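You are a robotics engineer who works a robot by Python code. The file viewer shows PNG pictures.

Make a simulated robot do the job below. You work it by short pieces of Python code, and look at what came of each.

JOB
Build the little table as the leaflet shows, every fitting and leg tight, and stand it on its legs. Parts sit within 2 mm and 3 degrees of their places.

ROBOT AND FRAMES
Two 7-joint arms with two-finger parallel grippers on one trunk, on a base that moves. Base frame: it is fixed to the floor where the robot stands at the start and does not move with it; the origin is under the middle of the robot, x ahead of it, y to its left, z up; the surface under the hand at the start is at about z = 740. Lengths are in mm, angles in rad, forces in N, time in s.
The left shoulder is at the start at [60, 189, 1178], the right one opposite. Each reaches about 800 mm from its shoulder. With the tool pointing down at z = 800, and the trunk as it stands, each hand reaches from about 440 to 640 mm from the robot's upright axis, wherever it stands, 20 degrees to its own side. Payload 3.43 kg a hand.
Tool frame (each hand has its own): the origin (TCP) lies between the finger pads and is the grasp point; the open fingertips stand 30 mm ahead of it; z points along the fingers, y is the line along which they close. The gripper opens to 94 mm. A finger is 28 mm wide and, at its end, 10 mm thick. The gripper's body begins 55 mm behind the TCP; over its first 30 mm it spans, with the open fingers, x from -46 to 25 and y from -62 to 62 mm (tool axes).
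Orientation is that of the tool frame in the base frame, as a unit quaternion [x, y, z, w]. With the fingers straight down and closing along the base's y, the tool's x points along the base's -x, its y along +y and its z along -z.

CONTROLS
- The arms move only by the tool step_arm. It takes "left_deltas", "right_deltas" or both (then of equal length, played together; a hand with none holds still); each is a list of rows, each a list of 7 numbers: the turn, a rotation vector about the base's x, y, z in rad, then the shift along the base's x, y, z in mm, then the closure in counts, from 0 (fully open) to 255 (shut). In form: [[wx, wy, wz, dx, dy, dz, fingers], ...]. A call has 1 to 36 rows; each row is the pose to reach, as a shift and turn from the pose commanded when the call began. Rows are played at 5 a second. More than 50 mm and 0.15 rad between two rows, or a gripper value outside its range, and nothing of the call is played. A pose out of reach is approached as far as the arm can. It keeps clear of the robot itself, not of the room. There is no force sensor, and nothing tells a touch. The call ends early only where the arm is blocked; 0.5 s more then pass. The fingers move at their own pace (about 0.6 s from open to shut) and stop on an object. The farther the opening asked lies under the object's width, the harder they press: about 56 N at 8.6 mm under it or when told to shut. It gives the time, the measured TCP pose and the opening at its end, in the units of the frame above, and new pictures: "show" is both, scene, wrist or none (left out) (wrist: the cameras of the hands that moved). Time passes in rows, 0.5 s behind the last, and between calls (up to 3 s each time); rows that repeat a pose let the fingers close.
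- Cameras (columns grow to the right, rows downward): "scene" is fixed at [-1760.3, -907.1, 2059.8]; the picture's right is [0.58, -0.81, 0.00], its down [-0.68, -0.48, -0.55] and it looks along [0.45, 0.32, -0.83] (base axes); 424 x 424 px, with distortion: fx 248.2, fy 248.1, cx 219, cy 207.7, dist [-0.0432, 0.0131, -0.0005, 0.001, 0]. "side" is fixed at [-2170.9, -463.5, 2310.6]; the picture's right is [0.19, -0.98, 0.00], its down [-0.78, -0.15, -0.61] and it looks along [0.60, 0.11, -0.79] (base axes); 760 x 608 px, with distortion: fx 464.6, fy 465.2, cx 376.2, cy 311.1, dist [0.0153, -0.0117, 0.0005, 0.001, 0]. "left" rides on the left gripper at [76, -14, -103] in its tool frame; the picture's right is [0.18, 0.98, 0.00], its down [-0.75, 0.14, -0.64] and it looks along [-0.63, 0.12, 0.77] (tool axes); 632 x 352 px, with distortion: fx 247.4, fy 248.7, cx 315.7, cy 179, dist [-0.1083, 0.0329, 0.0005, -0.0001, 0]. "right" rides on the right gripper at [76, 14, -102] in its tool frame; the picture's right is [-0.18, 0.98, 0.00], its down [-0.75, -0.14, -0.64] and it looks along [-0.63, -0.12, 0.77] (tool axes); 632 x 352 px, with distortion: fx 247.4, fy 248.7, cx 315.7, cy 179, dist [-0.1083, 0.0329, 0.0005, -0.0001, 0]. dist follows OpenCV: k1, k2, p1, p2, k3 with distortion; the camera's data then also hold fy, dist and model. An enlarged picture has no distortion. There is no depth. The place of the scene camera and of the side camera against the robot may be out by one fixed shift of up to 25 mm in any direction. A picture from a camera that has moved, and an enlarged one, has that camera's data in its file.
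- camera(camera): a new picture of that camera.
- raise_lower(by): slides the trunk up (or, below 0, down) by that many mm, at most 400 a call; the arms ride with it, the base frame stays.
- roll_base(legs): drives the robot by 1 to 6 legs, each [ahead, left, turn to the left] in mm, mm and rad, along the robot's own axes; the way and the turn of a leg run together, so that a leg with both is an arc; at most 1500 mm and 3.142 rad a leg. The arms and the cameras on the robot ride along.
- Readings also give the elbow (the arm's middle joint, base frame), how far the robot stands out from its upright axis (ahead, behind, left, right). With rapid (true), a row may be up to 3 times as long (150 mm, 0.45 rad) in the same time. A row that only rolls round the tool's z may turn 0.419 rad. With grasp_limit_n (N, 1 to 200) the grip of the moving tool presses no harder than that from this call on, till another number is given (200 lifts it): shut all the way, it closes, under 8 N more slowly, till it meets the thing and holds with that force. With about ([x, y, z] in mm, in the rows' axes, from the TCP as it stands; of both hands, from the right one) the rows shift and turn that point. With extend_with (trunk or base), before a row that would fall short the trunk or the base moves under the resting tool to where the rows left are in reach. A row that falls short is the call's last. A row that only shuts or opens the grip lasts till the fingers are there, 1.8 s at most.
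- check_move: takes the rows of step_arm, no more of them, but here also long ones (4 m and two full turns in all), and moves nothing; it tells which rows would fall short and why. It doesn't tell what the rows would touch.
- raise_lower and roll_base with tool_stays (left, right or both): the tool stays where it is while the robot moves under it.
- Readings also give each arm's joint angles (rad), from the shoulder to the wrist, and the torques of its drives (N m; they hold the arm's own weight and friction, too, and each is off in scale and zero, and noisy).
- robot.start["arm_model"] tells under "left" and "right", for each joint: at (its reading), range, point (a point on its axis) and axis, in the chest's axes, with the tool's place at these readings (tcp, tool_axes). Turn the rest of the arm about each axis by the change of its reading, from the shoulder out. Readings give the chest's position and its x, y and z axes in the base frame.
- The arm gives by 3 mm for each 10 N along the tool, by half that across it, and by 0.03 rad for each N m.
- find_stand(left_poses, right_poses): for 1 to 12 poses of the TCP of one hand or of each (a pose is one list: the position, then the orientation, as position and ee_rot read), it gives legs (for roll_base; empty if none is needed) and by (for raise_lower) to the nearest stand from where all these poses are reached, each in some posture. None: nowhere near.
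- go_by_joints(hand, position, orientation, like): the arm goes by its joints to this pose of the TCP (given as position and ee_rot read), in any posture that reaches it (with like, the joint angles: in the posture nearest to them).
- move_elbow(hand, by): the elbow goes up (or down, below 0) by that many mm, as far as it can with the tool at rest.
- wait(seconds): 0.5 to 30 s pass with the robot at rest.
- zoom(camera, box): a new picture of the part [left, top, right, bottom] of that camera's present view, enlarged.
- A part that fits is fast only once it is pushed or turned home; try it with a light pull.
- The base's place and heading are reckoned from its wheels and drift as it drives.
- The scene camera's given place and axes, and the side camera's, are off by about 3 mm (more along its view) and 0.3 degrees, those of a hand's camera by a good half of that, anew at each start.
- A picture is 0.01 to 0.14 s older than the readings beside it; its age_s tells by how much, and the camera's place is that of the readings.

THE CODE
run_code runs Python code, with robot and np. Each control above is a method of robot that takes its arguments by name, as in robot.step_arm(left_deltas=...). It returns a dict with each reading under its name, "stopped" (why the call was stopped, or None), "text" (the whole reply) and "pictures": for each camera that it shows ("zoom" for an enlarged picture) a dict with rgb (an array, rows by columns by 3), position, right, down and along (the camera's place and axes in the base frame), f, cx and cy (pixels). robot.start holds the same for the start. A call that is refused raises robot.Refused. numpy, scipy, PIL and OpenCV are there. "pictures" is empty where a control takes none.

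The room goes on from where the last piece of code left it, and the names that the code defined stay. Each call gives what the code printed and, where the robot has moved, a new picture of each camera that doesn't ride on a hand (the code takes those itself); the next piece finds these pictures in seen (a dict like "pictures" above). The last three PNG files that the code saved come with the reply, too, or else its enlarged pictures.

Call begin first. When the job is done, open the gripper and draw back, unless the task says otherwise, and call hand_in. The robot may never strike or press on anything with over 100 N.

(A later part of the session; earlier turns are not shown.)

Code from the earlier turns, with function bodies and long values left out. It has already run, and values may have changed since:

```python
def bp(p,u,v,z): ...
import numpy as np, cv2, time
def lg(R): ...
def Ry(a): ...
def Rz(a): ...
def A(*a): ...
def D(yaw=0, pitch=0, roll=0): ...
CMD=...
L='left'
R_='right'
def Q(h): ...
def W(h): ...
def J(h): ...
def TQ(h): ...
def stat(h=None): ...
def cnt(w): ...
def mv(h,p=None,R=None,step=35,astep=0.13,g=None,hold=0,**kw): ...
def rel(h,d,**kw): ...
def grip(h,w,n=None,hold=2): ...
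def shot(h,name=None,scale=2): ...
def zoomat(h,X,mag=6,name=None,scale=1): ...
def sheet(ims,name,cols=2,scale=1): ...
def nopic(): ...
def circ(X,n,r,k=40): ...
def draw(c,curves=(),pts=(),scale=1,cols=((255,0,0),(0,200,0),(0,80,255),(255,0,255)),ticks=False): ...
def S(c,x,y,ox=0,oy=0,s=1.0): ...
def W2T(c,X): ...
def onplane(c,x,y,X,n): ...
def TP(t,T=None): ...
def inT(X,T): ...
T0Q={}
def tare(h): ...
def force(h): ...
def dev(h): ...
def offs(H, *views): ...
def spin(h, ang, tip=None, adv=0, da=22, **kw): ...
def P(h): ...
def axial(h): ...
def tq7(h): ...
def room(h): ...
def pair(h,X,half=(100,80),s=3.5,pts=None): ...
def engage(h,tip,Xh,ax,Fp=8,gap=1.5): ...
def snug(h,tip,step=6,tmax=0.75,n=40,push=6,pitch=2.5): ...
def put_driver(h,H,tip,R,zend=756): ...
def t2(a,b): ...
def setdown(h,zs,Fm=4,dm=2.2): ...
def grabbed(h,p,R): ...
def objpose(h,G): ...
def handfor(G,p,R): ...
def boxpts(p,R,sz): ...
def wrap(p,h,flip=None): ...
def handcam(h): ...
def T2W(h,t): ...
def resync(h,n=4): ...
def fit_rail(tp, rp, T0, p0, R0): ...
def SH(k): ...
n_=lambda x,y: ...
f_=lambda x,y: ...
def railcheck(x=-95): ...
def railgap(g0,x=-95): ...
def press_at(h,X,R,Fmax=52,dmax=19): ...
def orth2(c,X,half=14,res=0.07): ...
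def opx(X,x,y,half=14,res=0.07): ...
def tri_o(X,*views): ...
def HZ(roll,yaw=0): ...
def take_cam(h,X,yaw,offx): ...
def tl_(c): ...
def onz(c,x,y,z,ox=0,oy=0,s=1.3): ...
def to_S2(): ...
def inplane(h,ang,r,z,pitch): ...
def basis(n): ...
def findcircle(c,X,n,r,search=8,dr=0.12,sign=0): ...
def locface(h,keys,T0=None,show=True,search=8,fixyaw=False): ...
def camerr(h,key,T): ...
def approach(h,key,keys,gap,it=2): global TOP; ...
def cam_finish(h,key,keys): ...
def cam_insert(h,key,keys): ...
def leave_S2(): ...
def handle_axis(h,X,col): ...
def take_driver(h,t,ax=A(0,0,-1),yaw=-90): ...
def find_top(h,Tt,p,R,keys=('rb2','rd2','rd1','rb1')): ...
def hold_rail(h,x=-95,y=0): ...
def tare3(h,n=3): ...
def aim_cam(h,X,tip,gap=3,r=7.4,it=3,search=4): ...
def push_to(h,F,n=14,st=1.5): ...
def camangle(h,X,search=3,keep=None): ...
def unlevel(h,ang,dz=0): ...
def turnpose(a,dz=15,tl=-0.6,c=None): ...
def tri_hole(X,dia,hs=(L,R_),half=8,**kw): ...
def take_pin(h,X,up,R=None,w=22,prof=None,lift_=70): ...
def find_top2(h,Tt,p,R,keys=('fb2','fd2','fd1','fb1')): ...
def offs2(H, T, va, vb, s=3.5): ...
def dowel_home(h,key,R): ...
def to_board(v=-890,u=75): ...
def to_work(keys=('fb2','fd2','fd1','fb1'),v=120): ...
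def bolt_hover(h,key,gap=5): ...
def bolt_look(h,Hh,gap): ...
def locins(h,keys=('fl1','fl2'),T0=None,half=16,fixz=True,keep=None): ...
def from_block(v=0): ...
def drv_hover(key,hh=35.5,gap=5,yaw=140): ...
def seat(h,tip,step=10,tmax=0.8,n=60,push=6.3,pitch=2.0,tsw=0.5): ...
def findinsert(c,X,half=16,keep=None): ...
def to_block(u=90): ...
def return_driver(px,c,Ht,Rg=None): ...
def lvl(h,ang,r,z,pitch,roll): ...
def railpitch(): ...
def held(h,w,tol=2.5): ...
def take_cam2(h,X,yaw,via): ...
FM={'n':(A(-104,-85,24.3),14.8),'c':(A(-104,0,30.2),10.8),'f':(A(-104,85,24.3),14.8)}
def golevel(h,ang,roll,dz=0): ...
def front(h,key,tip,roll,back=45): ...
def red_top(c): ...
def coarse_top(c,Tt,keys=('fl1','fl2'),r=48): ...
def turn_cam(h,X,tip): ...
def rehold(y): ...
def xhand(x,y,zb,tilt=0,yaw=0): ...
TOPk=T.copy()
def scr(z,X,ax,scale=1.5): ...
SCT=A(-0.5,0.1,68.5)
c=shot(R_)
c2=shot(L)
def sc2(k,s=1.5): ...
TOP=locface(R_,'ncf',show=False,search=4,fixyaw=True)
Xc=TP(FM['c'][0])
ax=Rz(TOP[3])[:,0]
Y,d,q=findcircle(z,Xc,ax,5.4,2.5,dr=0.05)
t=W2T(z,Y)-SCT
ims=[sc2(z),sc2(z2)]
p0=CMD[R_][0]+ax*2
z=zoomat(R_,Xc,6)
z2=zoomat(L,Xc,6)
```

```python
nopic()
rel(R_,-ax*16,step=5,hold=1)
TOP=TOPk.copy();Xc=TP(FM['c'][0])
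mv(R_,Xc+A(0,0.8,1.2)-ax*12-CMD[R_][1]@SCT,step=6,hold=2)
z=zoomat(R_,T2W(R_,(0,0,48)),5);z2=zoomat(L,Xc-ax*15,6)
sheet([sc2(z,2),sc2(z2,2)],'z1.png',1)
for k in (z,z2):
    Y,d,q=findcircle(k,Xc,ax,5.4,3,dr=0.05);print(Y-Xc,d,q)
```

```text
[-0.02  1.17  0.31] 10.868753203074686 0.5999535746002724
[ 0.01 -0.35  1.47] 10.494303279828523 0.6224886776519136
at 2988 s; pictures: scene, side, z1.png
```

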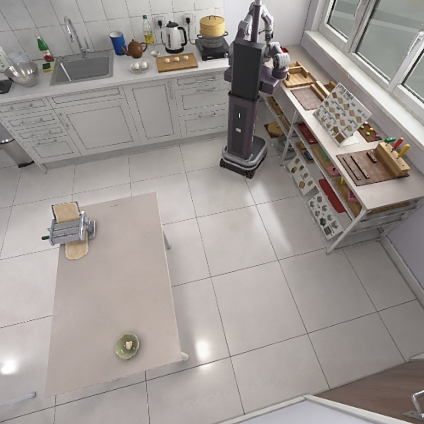

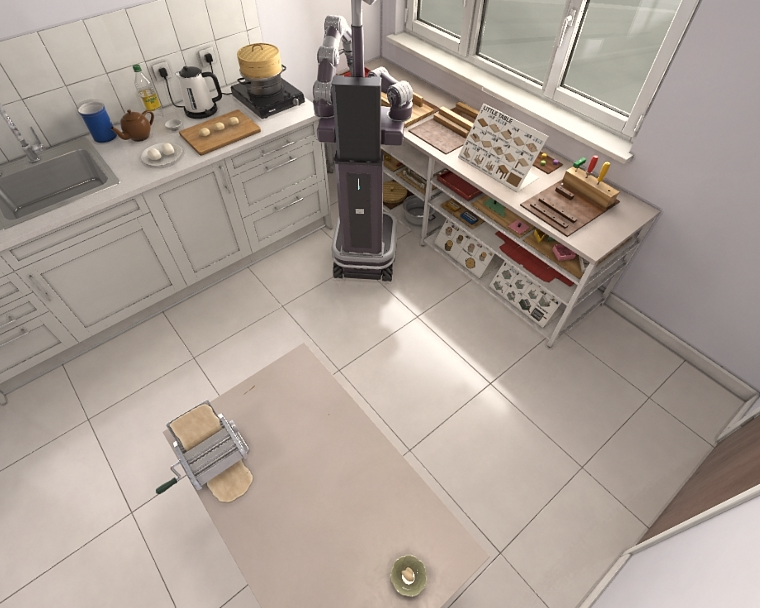

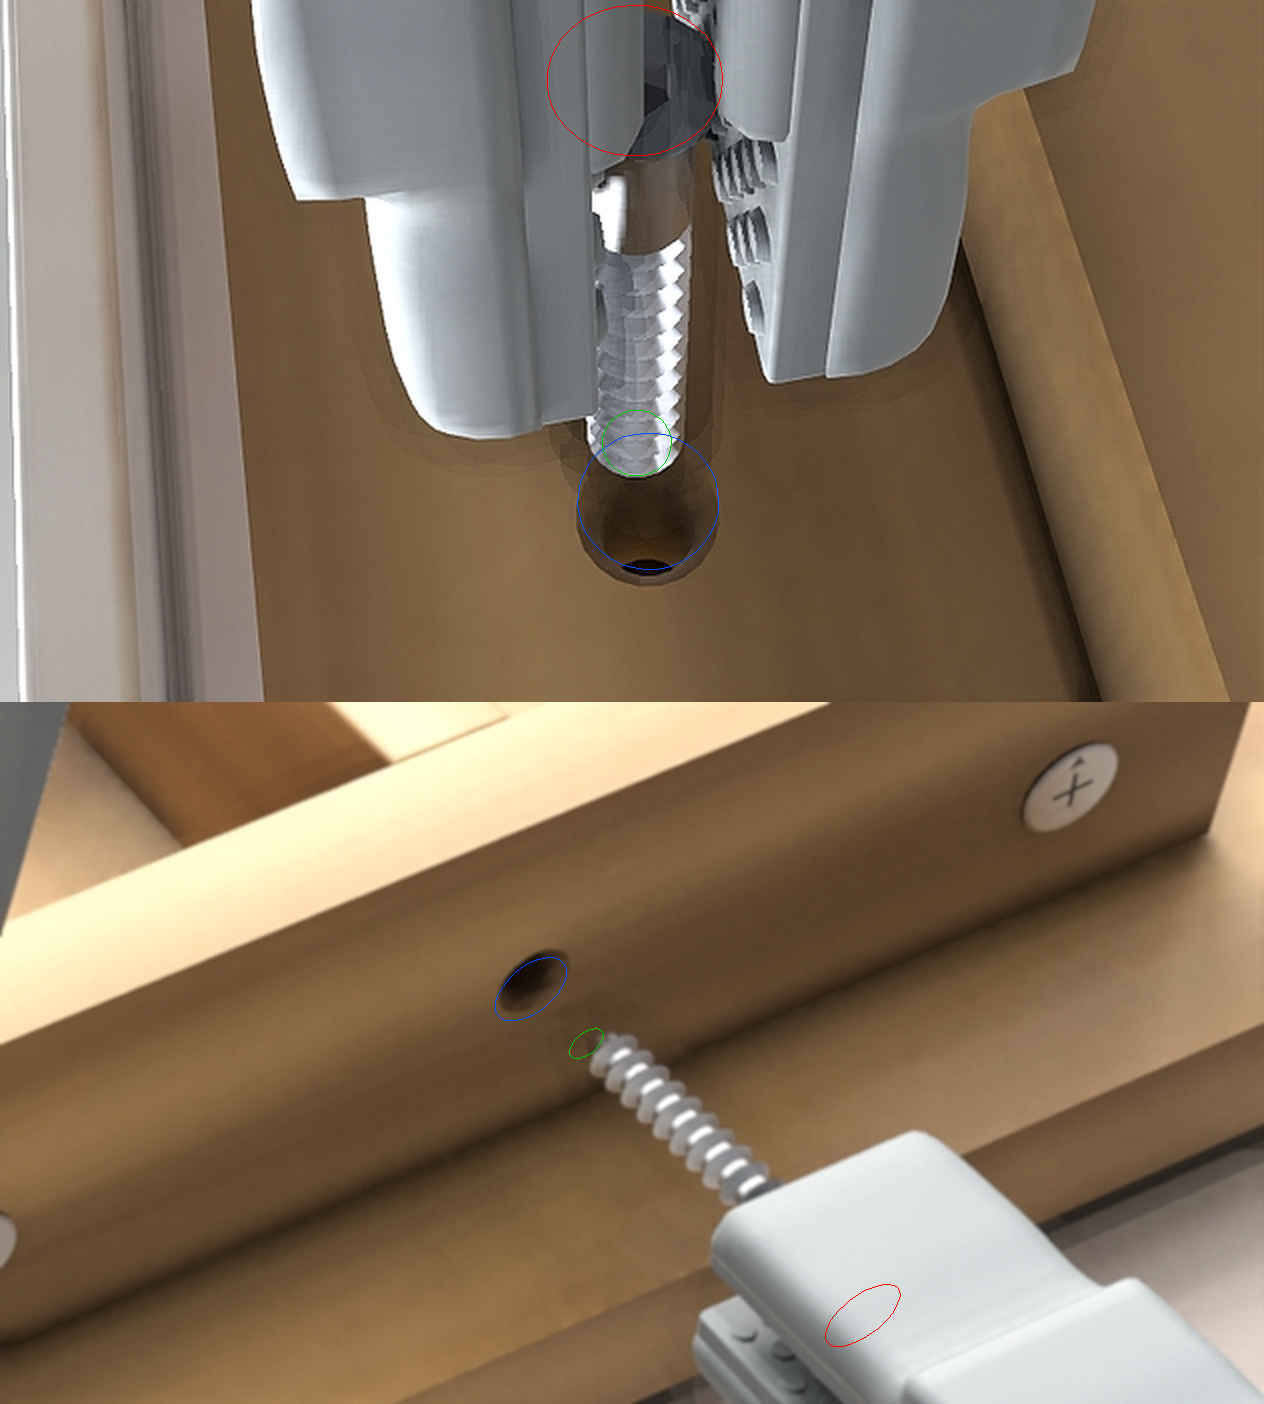

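```python
nopic()
d,res=offs(Xc,(S(z,636,444,0,0,2),S(z,648,516,0,0,2)),(S(z2,602,1047,0,704,2),S(z2,532,982,0,704,2)));print(d,res)
rel(R_,-d-ax*3,step=4,hold=2)
z=zoomat(R_,Xc,6);z2=zoomat(L,Xc,6);ims=[sc2(z),sc2(z2)]
p0=CMD[R_][0]+ax*3;tare3(R_)
for s in (0,2,4,6,8,11,14,17,19,20.5,22,23.5,25):
    mv(R_,p0+ax*s,step=3,hold=1);a=axial(R_);print(s,np.round(a,1),dev(R_),W(R_))
    if a[0]>5 or a[1]>3.2: break
z=zoomat(R_,Xc,6);z2=zoomat(L,Xc,6);sheet(ims+[sc2(z),sc2(z2)],'z1.png',2)
```

```text
[-14.44   0.15   1.03] [0.08, 0.08]
0 [-0.2  0.1] [-0.14 -0.46 -1.17] 8.0
2 [-0.3  0.5] [-0.5  -0.03 -1.37] 7.9
4 [-0.2  0.6] [-0.59 -0.03 -0.07] 7.9
6 [ 0.1 -0.5] [ 0.46  0.38 -0.77] 8.0
8 [ 0.6 -0. ] [ 0.02  0.89 -1.27] 7.9
11 [1.1 1. ] [-0.99  1.09 -1.57] 7.9
14 [-0.6  0.2] [-0.24  1.04 -0.97] 7.9
17 [ 0.1 -0.5] [ 0.44  1.49 -1.77] 7.9
19 [2.4 1.2] [-1.24 -0.46  0.33] 7.9
20.5 [5.2 2.8] [-2.81 -0.55 -2.07] 7.9
at 2996 s; pictures: scene, side, z1.png
```

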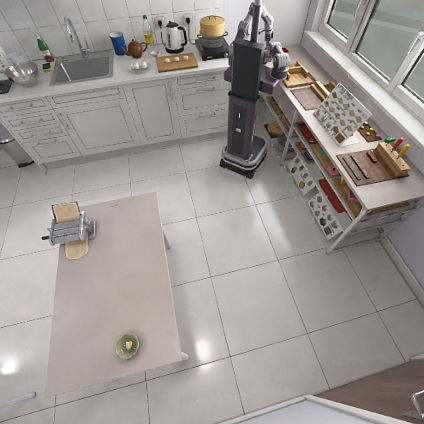

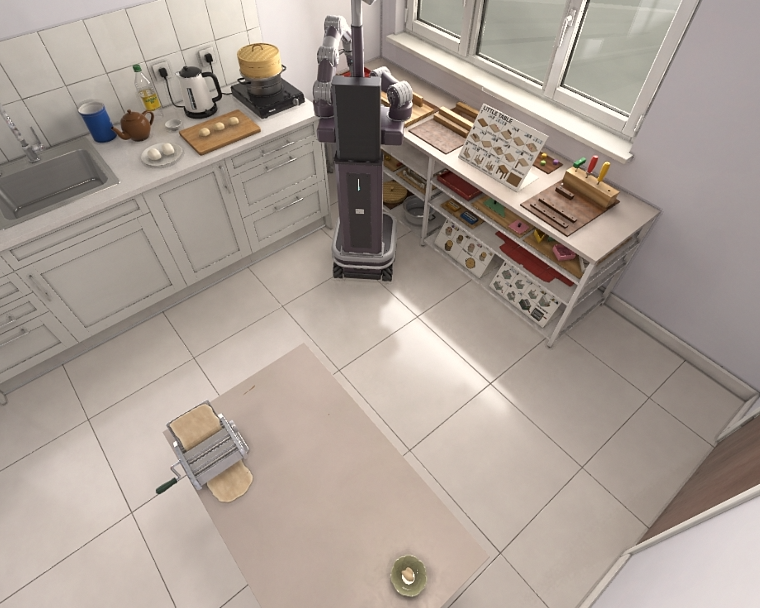

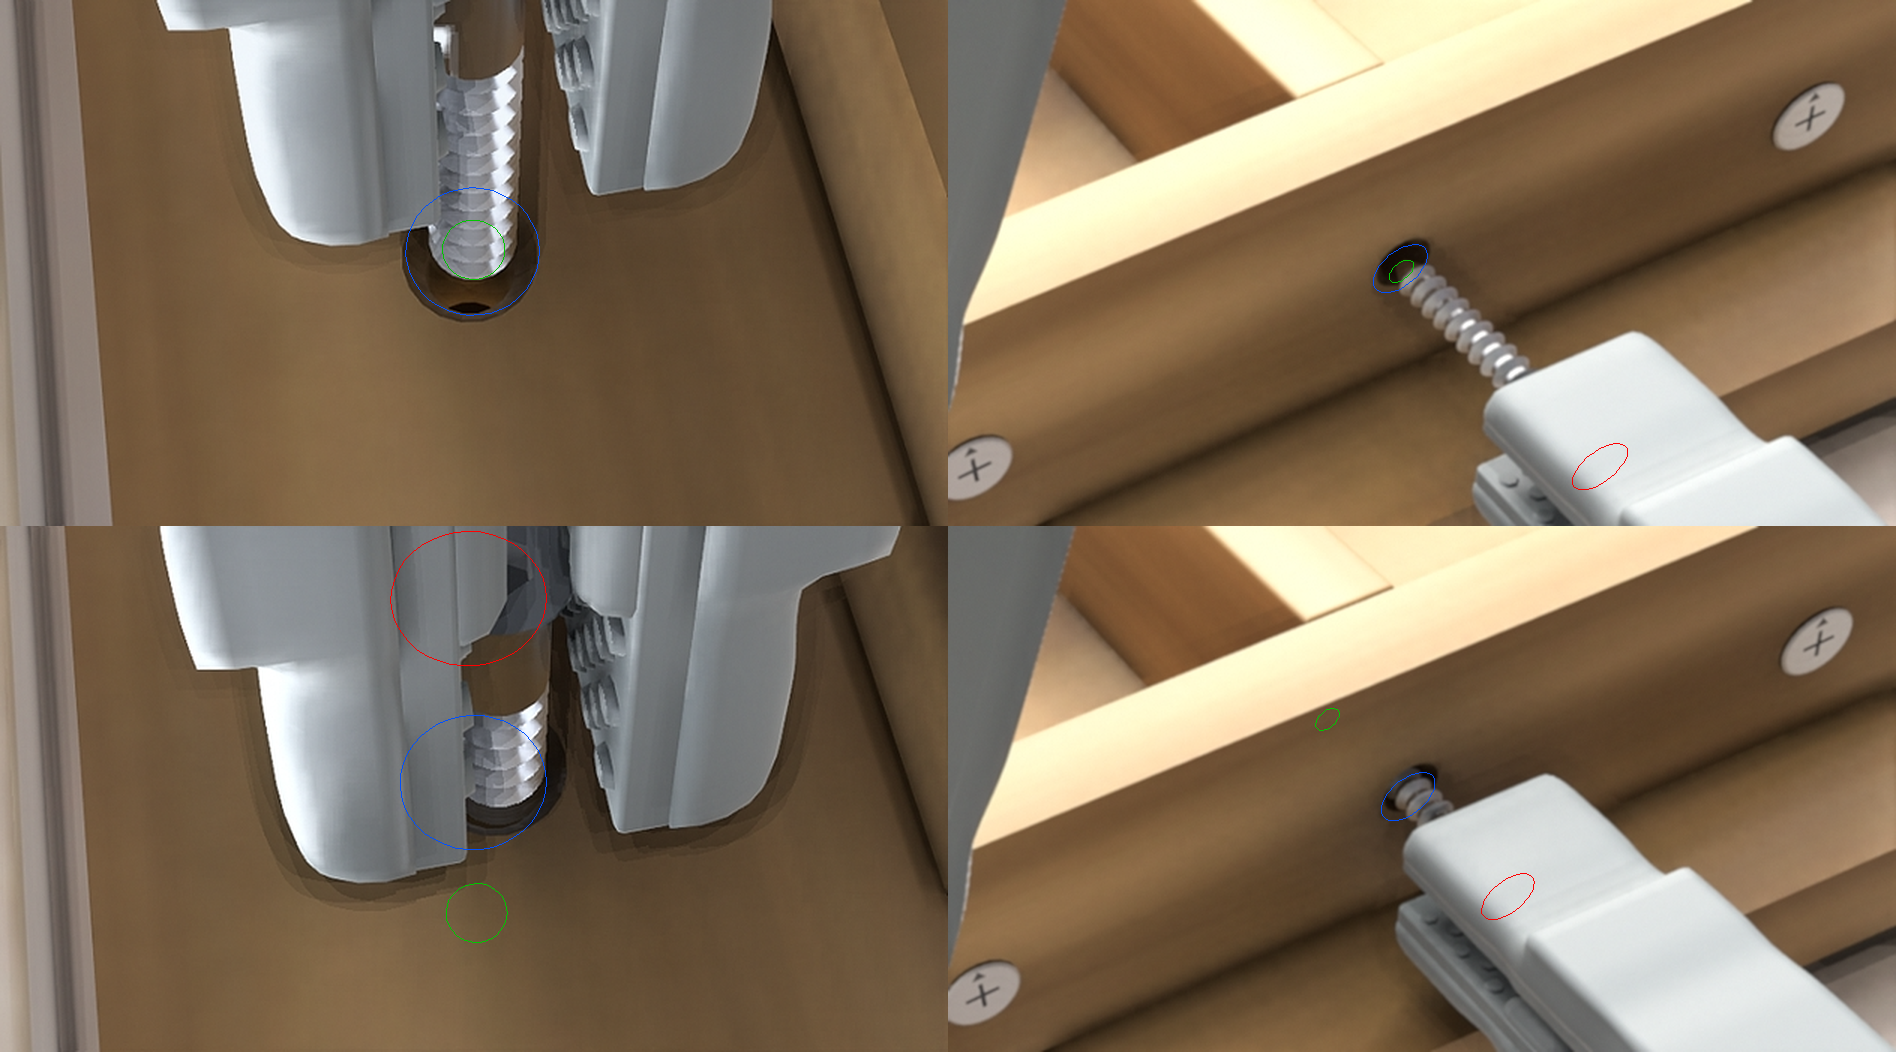

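```python
nopic()
def fturn(h,tip,total,step=30,pitch=3.0,push=2.8,tmax=0.45,log=True):
    out=[];done=0
    while done<total-1e-6:
        st=min(step,total-done);a=axial(h)
        spin(h,st,tip,pitch*st/360+np.clip(0.25*(push-a[1]),-0.4,0.4));done+=st;t=tq7(h);a=axial(h)
        out.append('%d:%.2f/%.0fN/%.1f'%(done,t,a[0],(P(h)-Xc)@ax))
        if t>tmax: break
    if log: print(' '.join(out))
    return done
tipS=A(-0.5,0.1,19)
spin(R_,-210,tipS);print(room(R_),axial(R_),W(R_),(P(R_)-Xc)@ax)
T0Q[R_][6]=TQ(R_)[6]
za=zoomat(L,Xc,6)
fturn(R_,tipS,290);print(room(R_),W(R_))
z=zoomat(R_,Xc,6);z2=zoomat(L,Xc,6);sheet([za,z2,z],'z1.png',2,1.5)
```

```text
(np.float64(299.31315217634204), np.float64(27.272791048227184)) (3.291054938175472, 2.755697279117998) 8.0 -48.30845625924427
30:0.08/3N/-48.2 60:0.28/4N/-47.1 90:0.22/4N/-46.8 120:0.22/6N/-46.5 150:0.27/4N/-46.9 180:0.20/6N/-46.4 210:0.28/4N/-46.1 240:0.21/4N/-46.2 270:0.27/6N/-46.0 290:0.26/6N/-45.8
(np.float64(20.91295952227506), np.float64(305.6729837022942)) 8.7
at 3013 s; pictures: scene, side, z1.png
```

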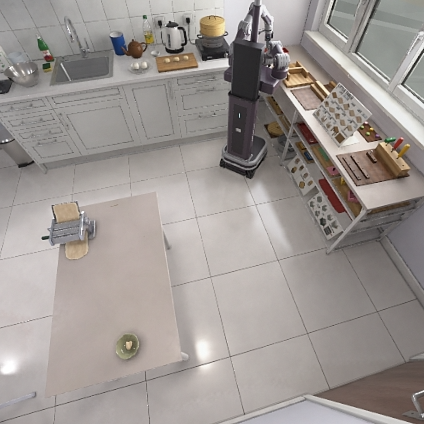

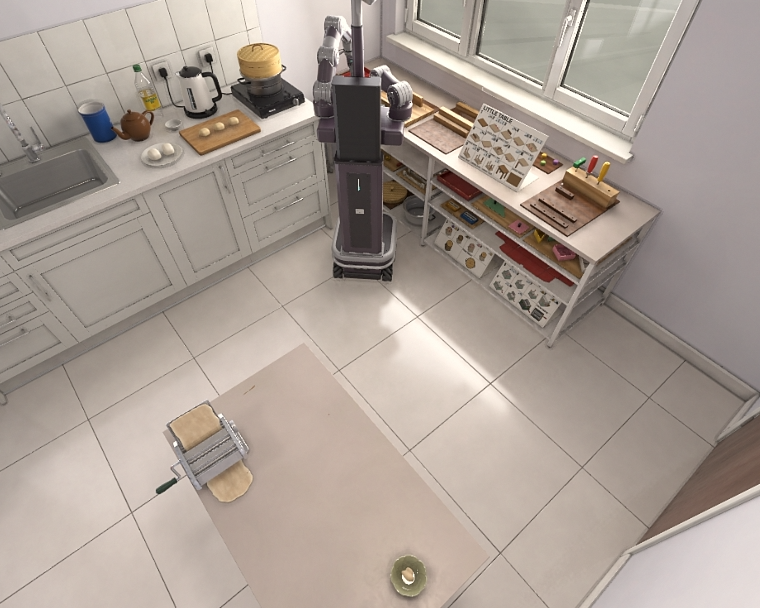

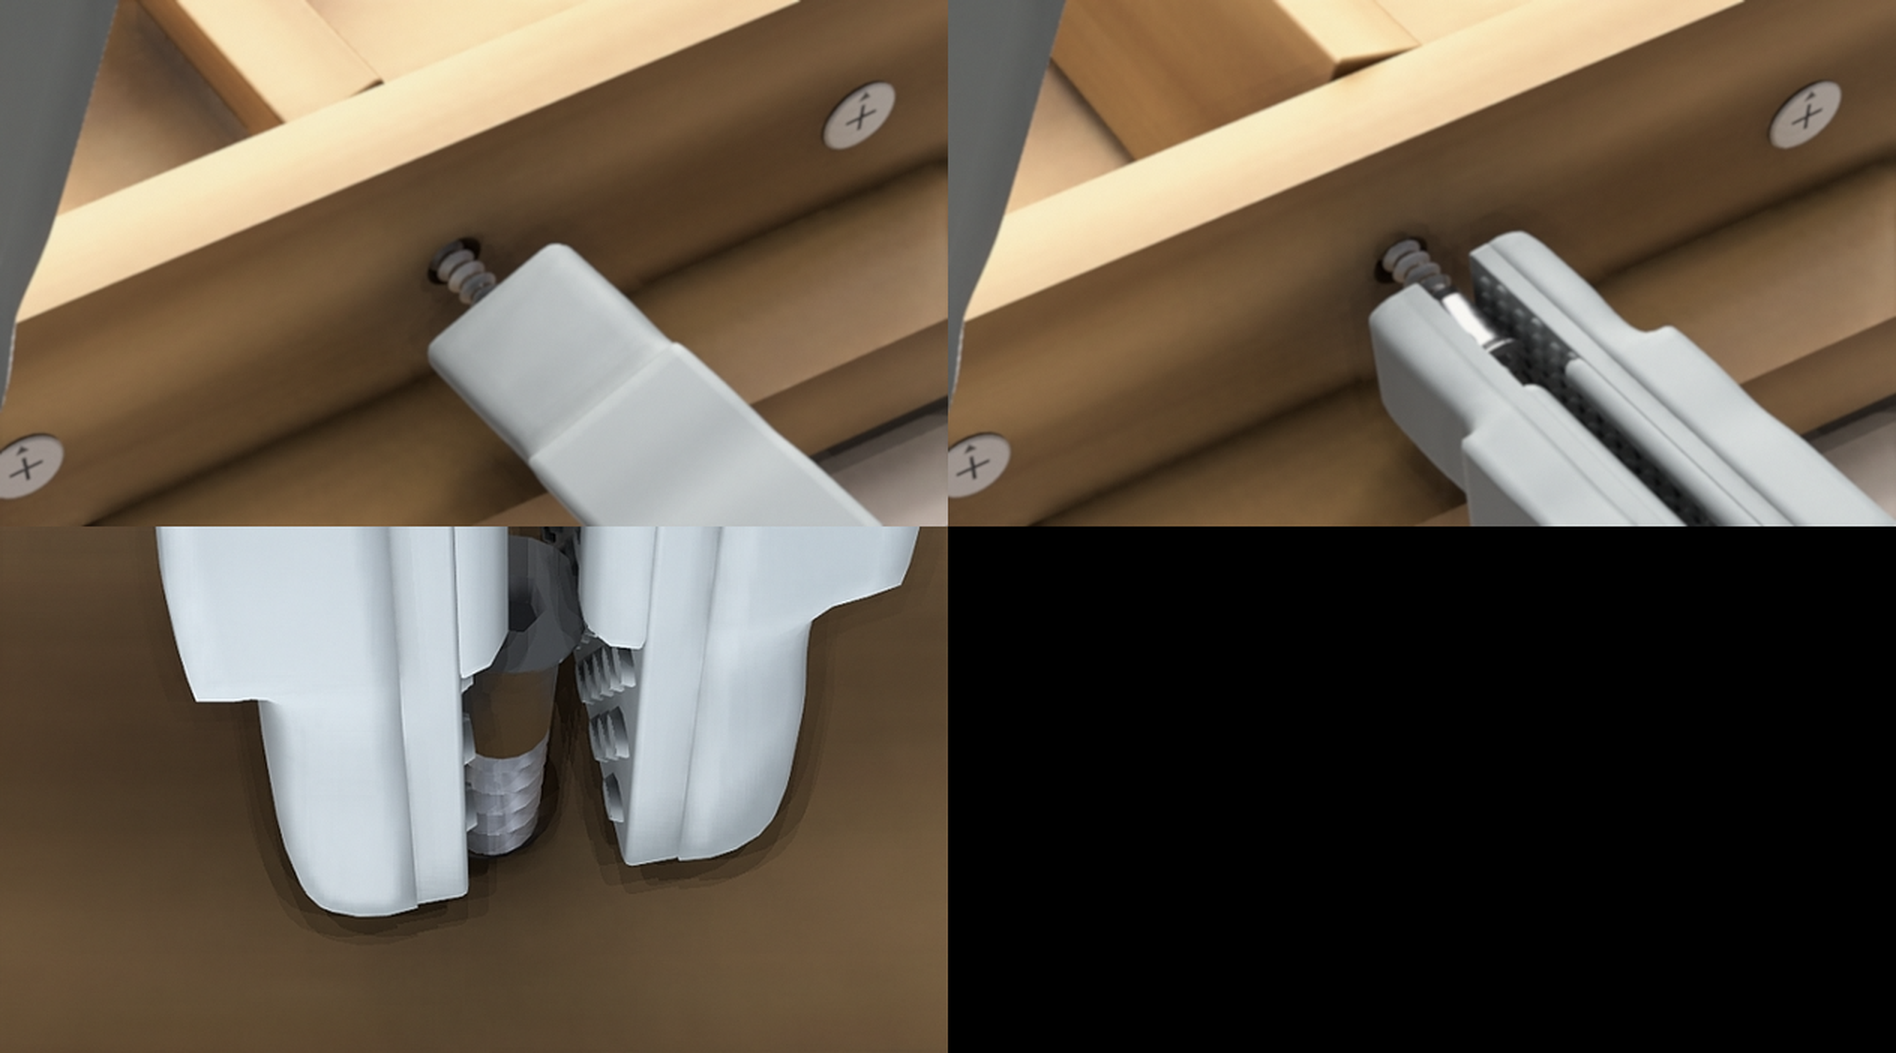

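```python
nopic()
mv(L,A(385,520,1000),Rz(35)@Ry(-22)@Rz(-35)@D(-10),hold=2)
c2=shot(L);z2=zoomat(L,TP((0,0,40)),3)
bx=[boxpts(TP((0,0,30)),Rz(TOP[3]),(172,18,60))]
sheet([draw(c2,bx,scale=2),draw(z2,bx,scale=2)],'z1.png',1)
```

```text
at 3015 s; pictures: scene, side, z1.png
```

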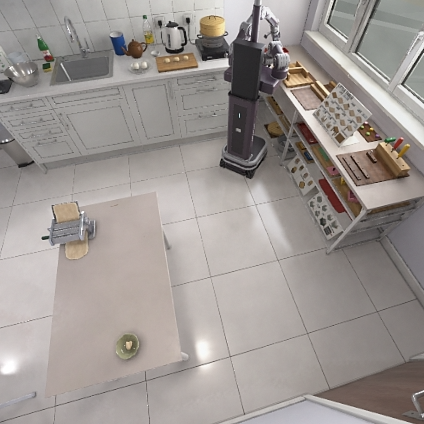

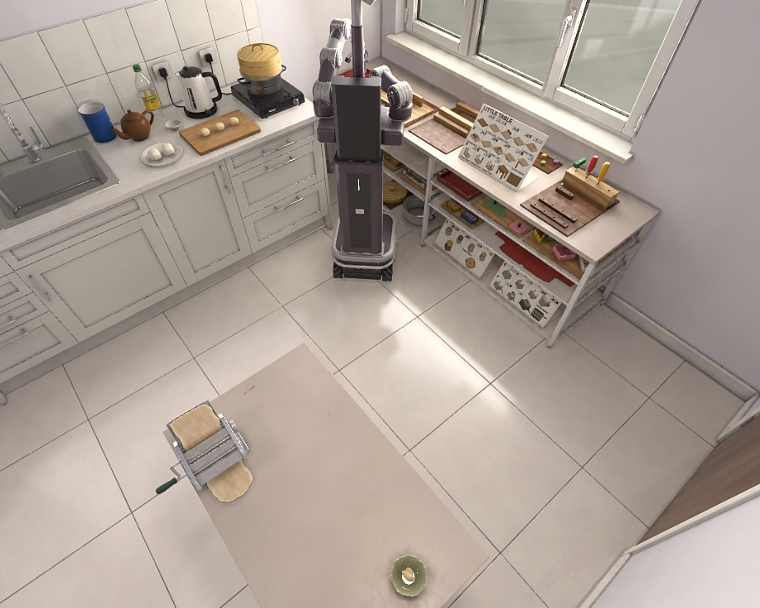

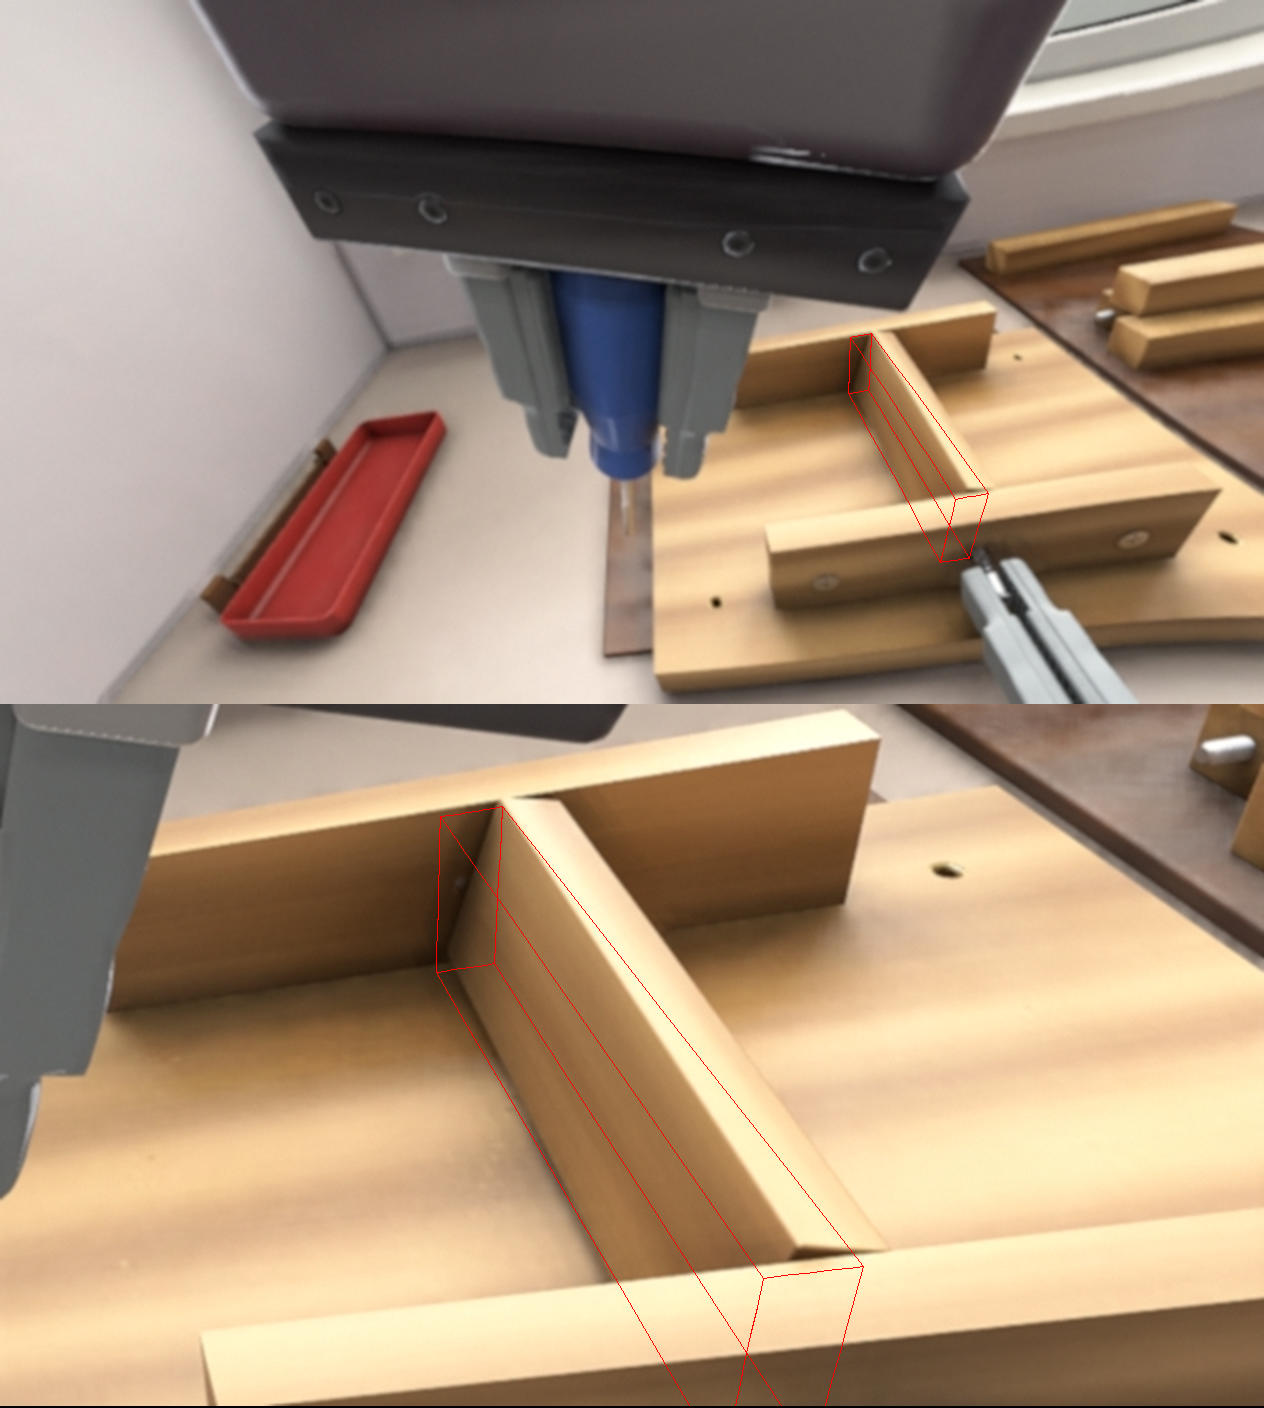

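```python
nopic()
rel(R_,-ax*1.5,hold=1);ims=[]
for i in range(2):
    spin(R_,-8,tipS);ims.append(draw(zoomat(L,TP((0,0,40)),3),bx,scale=1.5))
grip(R_,24,hold=3);rel(R_,-ax*30,step=8,hold=1)
ims.append(draw(zoomat(L,TP((0,0,40)),3),bx,scale=1.5));z=zoomat(R_,Xc-ax*20,5);ims.append(draw(z,[circ(Xc-ax*28,ax,5),circ(Xc,ax,5.4)],scale=1.5))
sheet(ims,'z1.png',2);stat()
```

```text
left p [383.25 518.91 997.3 ] err [-1.75 -1.09 -2.7 ] rerr [-0.2   0.01 -0.31] w 27.6 q [-0.23  0.76  0.09  1.33 -0.02  0.57 -0.73]
right p [364.26 362.84 801.3 ] err [-1.19  0.31 -0.37] rerr [ 0.14  0.27 -0.33] w 23.4 q [-0.81  1.4   0.79  0.5   1.6  -1.58  2.24]
base [-2.28 33.75  0.8 ] chest z 1123.1 t 3019.7
at 3020 s; pictures: scene, side, z1.png
```

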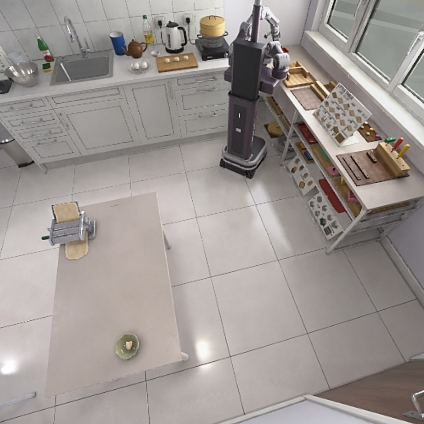

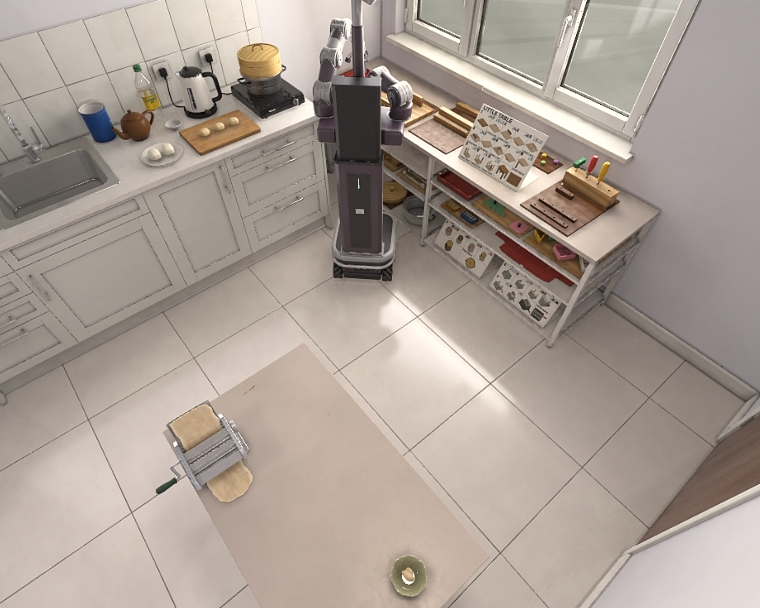

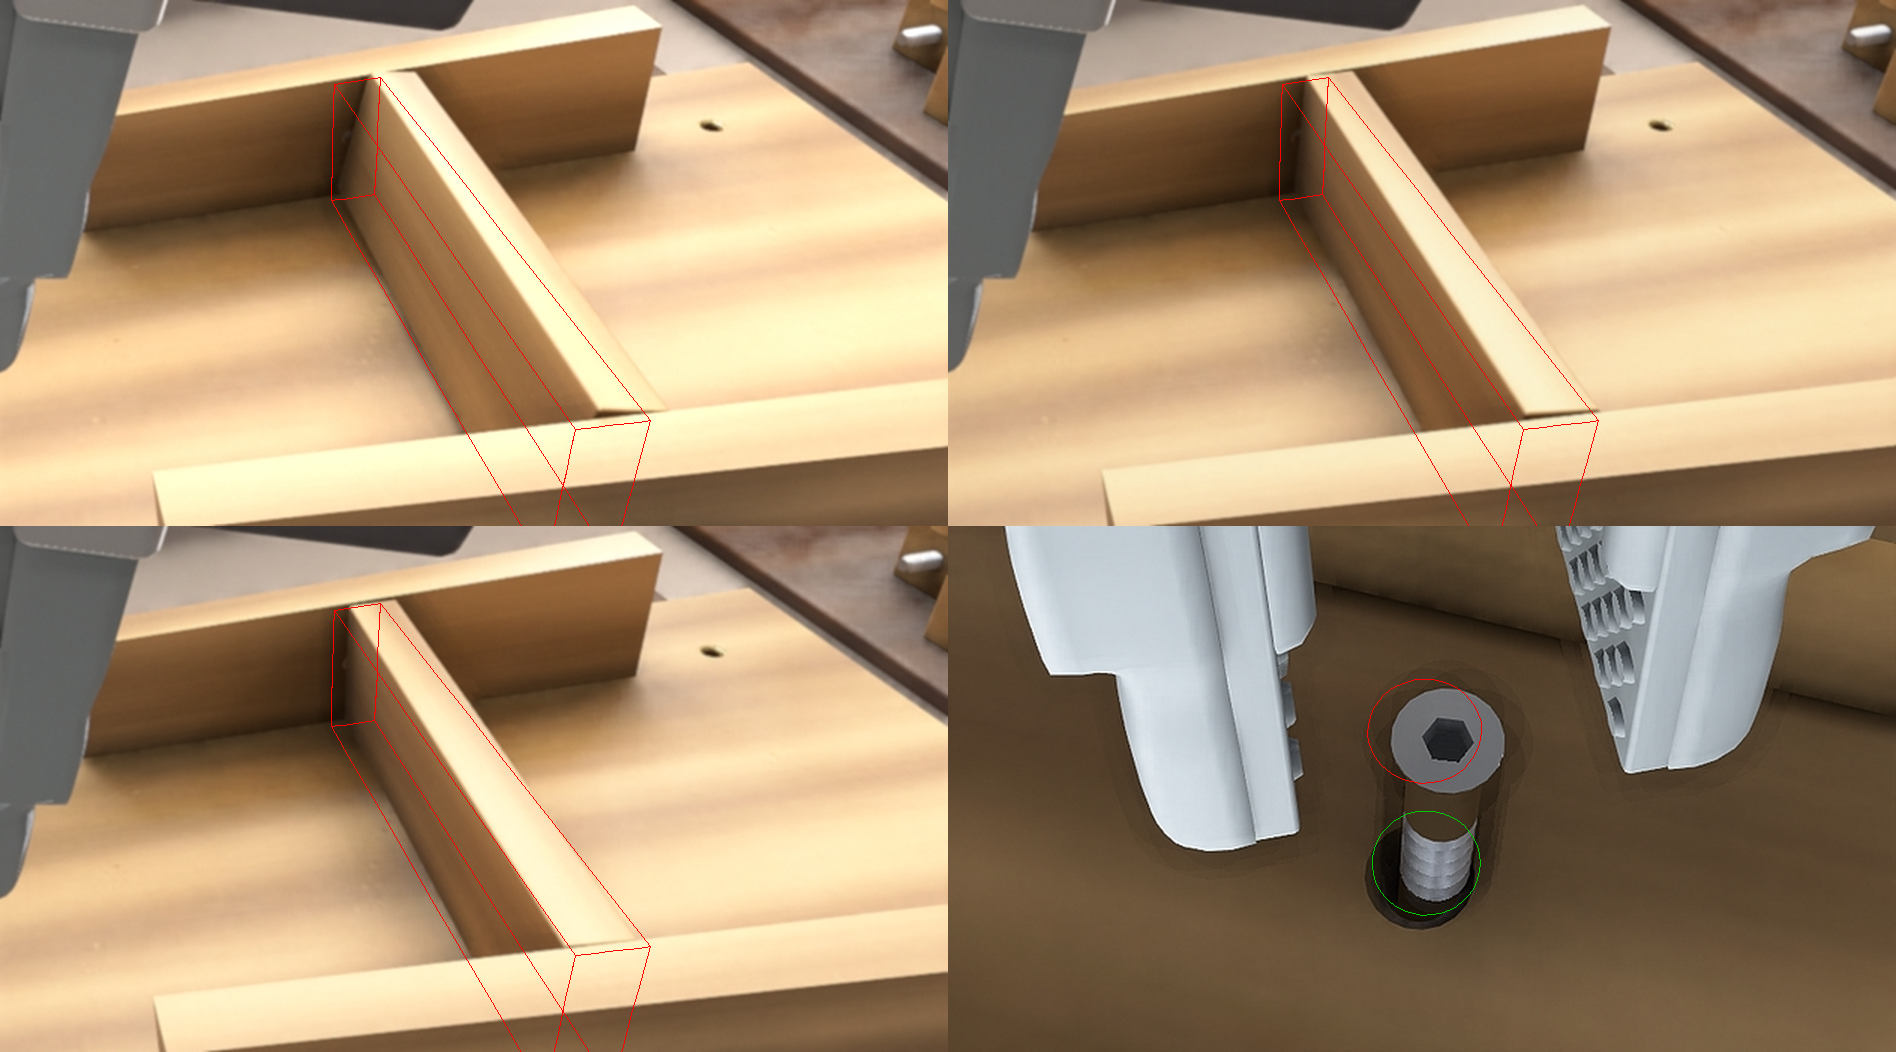

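```python
nopic()
mv(L,A(230,500,1030),D(10))
unlevel(R_,62);print(J(R_))
mv(R_,A(430,330,950),D(30),g=cnt(94),hold=2);resync(R_);mv(R_,A(430,330,950),D(30),hold=2)
T=locins(R_,('fl1','fl2','rl1'),TOP,half=10)
RX=D(TOP[3]);mv(R_,TP((-45,-10,125)),RX,hold=2);c=shot(R_);z=zoomat(R_,TP((-95,0,50)),3)
if T is not None: TOP=T
bx=[boxpts(TP((0,0,30)),Rz(TOP[3]),(172,18,60))]
sheet([draw(c,bx,scale=1.5),draw(z,bx+[circ(TP((-132,0,30.2)),ax,5)],scale=1.5)],'z1.png',2);stat()
```

```text
[-0.29  0.33  0.27  1.92 -0.    0.62  0.01]
resync right [-0.66 -0.05  0.33] [ 0.09  0.07 -0.13]
locins: only ['fl1']
left p [ 229.73  498.04 1028.6 ] err [-0.27 -1.96 -1.4 ] rerr [-0.05 -0.15  0.07] w 27.6 q [-0.07  0.5   0.12  1.6   0.    0.92 -0.56]
right p [498.07 352.13 895.  ] err [-0.85 -1.65 -0.9 ] rerr [-0.32 -0.13 -0.03] w 94.0 q [-0.1   0.99  0.12  1.17 -0.01  0.86  0.9 ]
base [-2.28 33.75  0.8 ] chest z 1122.1 t 3036.1
at 3036 s; pictures: scene, side, z1.png
```

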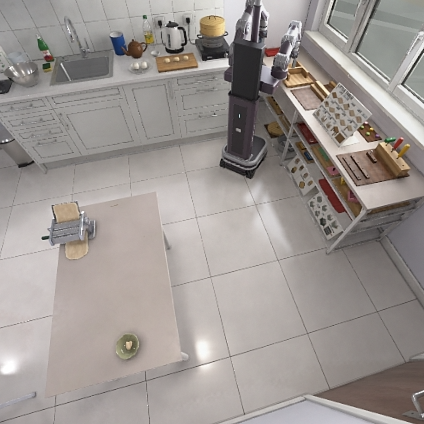

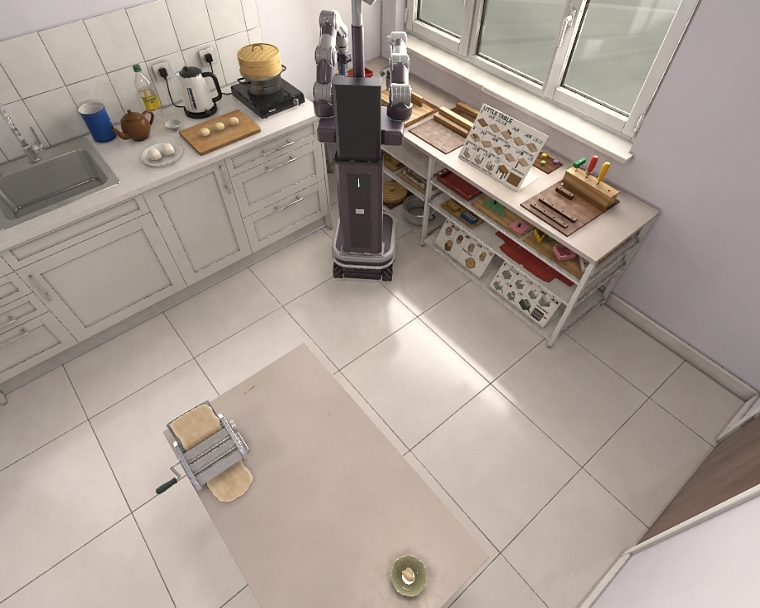

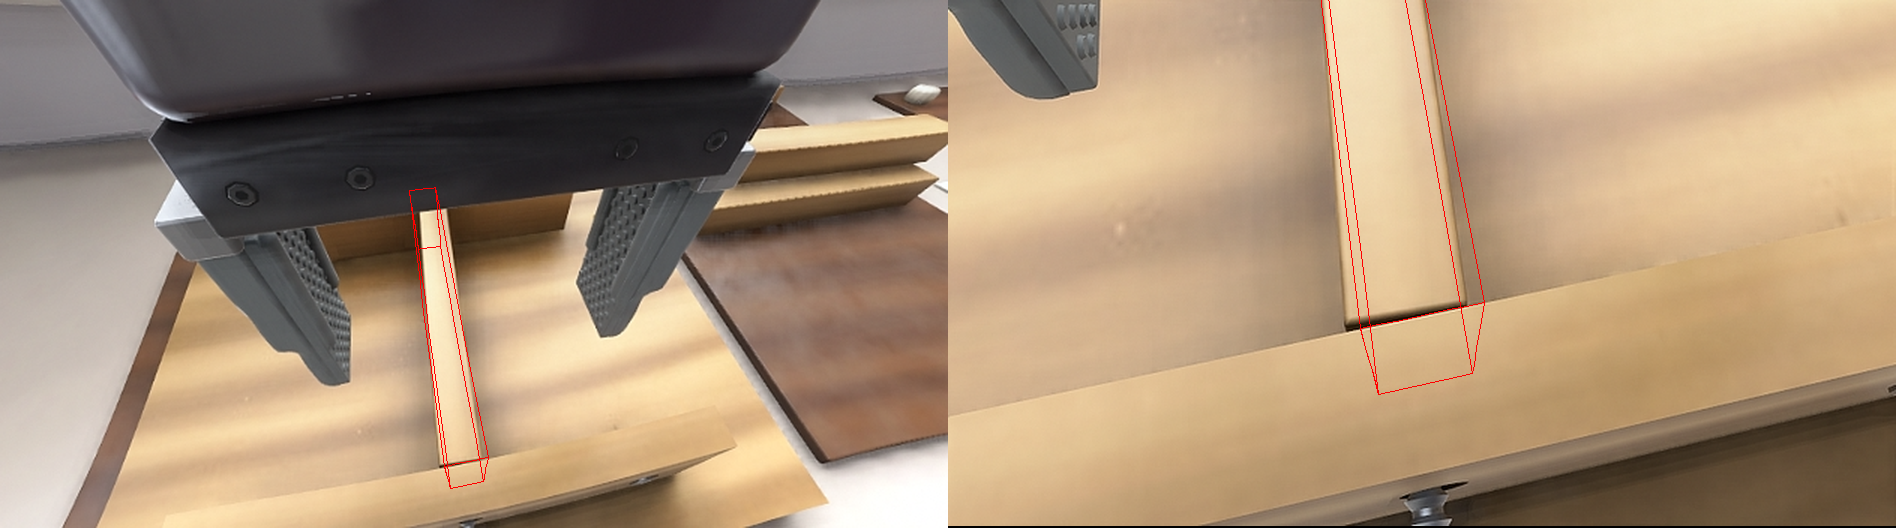

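```python
nopic()
Xh=onplane(z,*S(z,1433,492,948,0,1.5)[1:],TP((-104,0,0)),ax);print('hole',inT(Xh,TOP))
print('end',inT(bp(z,*S(z,1406,316,948,0,1.5)[1:],830.5),TOP))
yh=inT(Xh,TOP)[1]
mv(R_,TP((-25,yh,95)),RX,g=cnt(50),hold=1);mv(R_,TP((-25,yh,65)),RX,step=10,hold=2);tare(R_);print(grip(R_,0,hold=6),dev(R_),force(R_))
rel(R_,(0,0,1),hold=1);rel(R_,(0,0,-1.5),hold=2);print(dev(R_),force(R_),np.degrees(lg(Q(R_)@RX.T)))
grip(R_,50,hold=3);mv(R_,TP((-25,yh,100)),step=15);mv(R_,TP((-70,-14,180)),RX,g=cnt(94),hold=2)
c=shot(R_);za=zoomat(R_,TP((-105,0,45)),5);zb=zoomat(R_,TP((86,0,60)),6)
T=locins(R_,('fl1','fl2','rl1','rl2'),TOP,half=10)
if T is not None: TOP=T
bx=[boxpts(TP((0,0,30)),Rz(TOP[3]),(172,18,60)),circ(TP((-104,0,30.2)),ax,5.4),circ(TP((-132,0,30.2)),ax,5)]
sheet([draw(k,bx,scale=1.5) for k in (c,za,zb)],'z1.png',2)
```

```text
hole [-104.      1.91   24.01]
end [-85.55   2.38  59.6 ]
17.1 [ 1.05 -2.11 -0.6 ] [1.35 1.37 0.47]
[ 0.36 -1.39 -0.7 ] [2.05 2.07 0.58] [-0.26  0.02 -0.03]
locins ['fl1', 'rl1'] [544.05 364.58 770.9    0.91] res 2.05
at 3044 s; pictures: scene, side, z1.png
```

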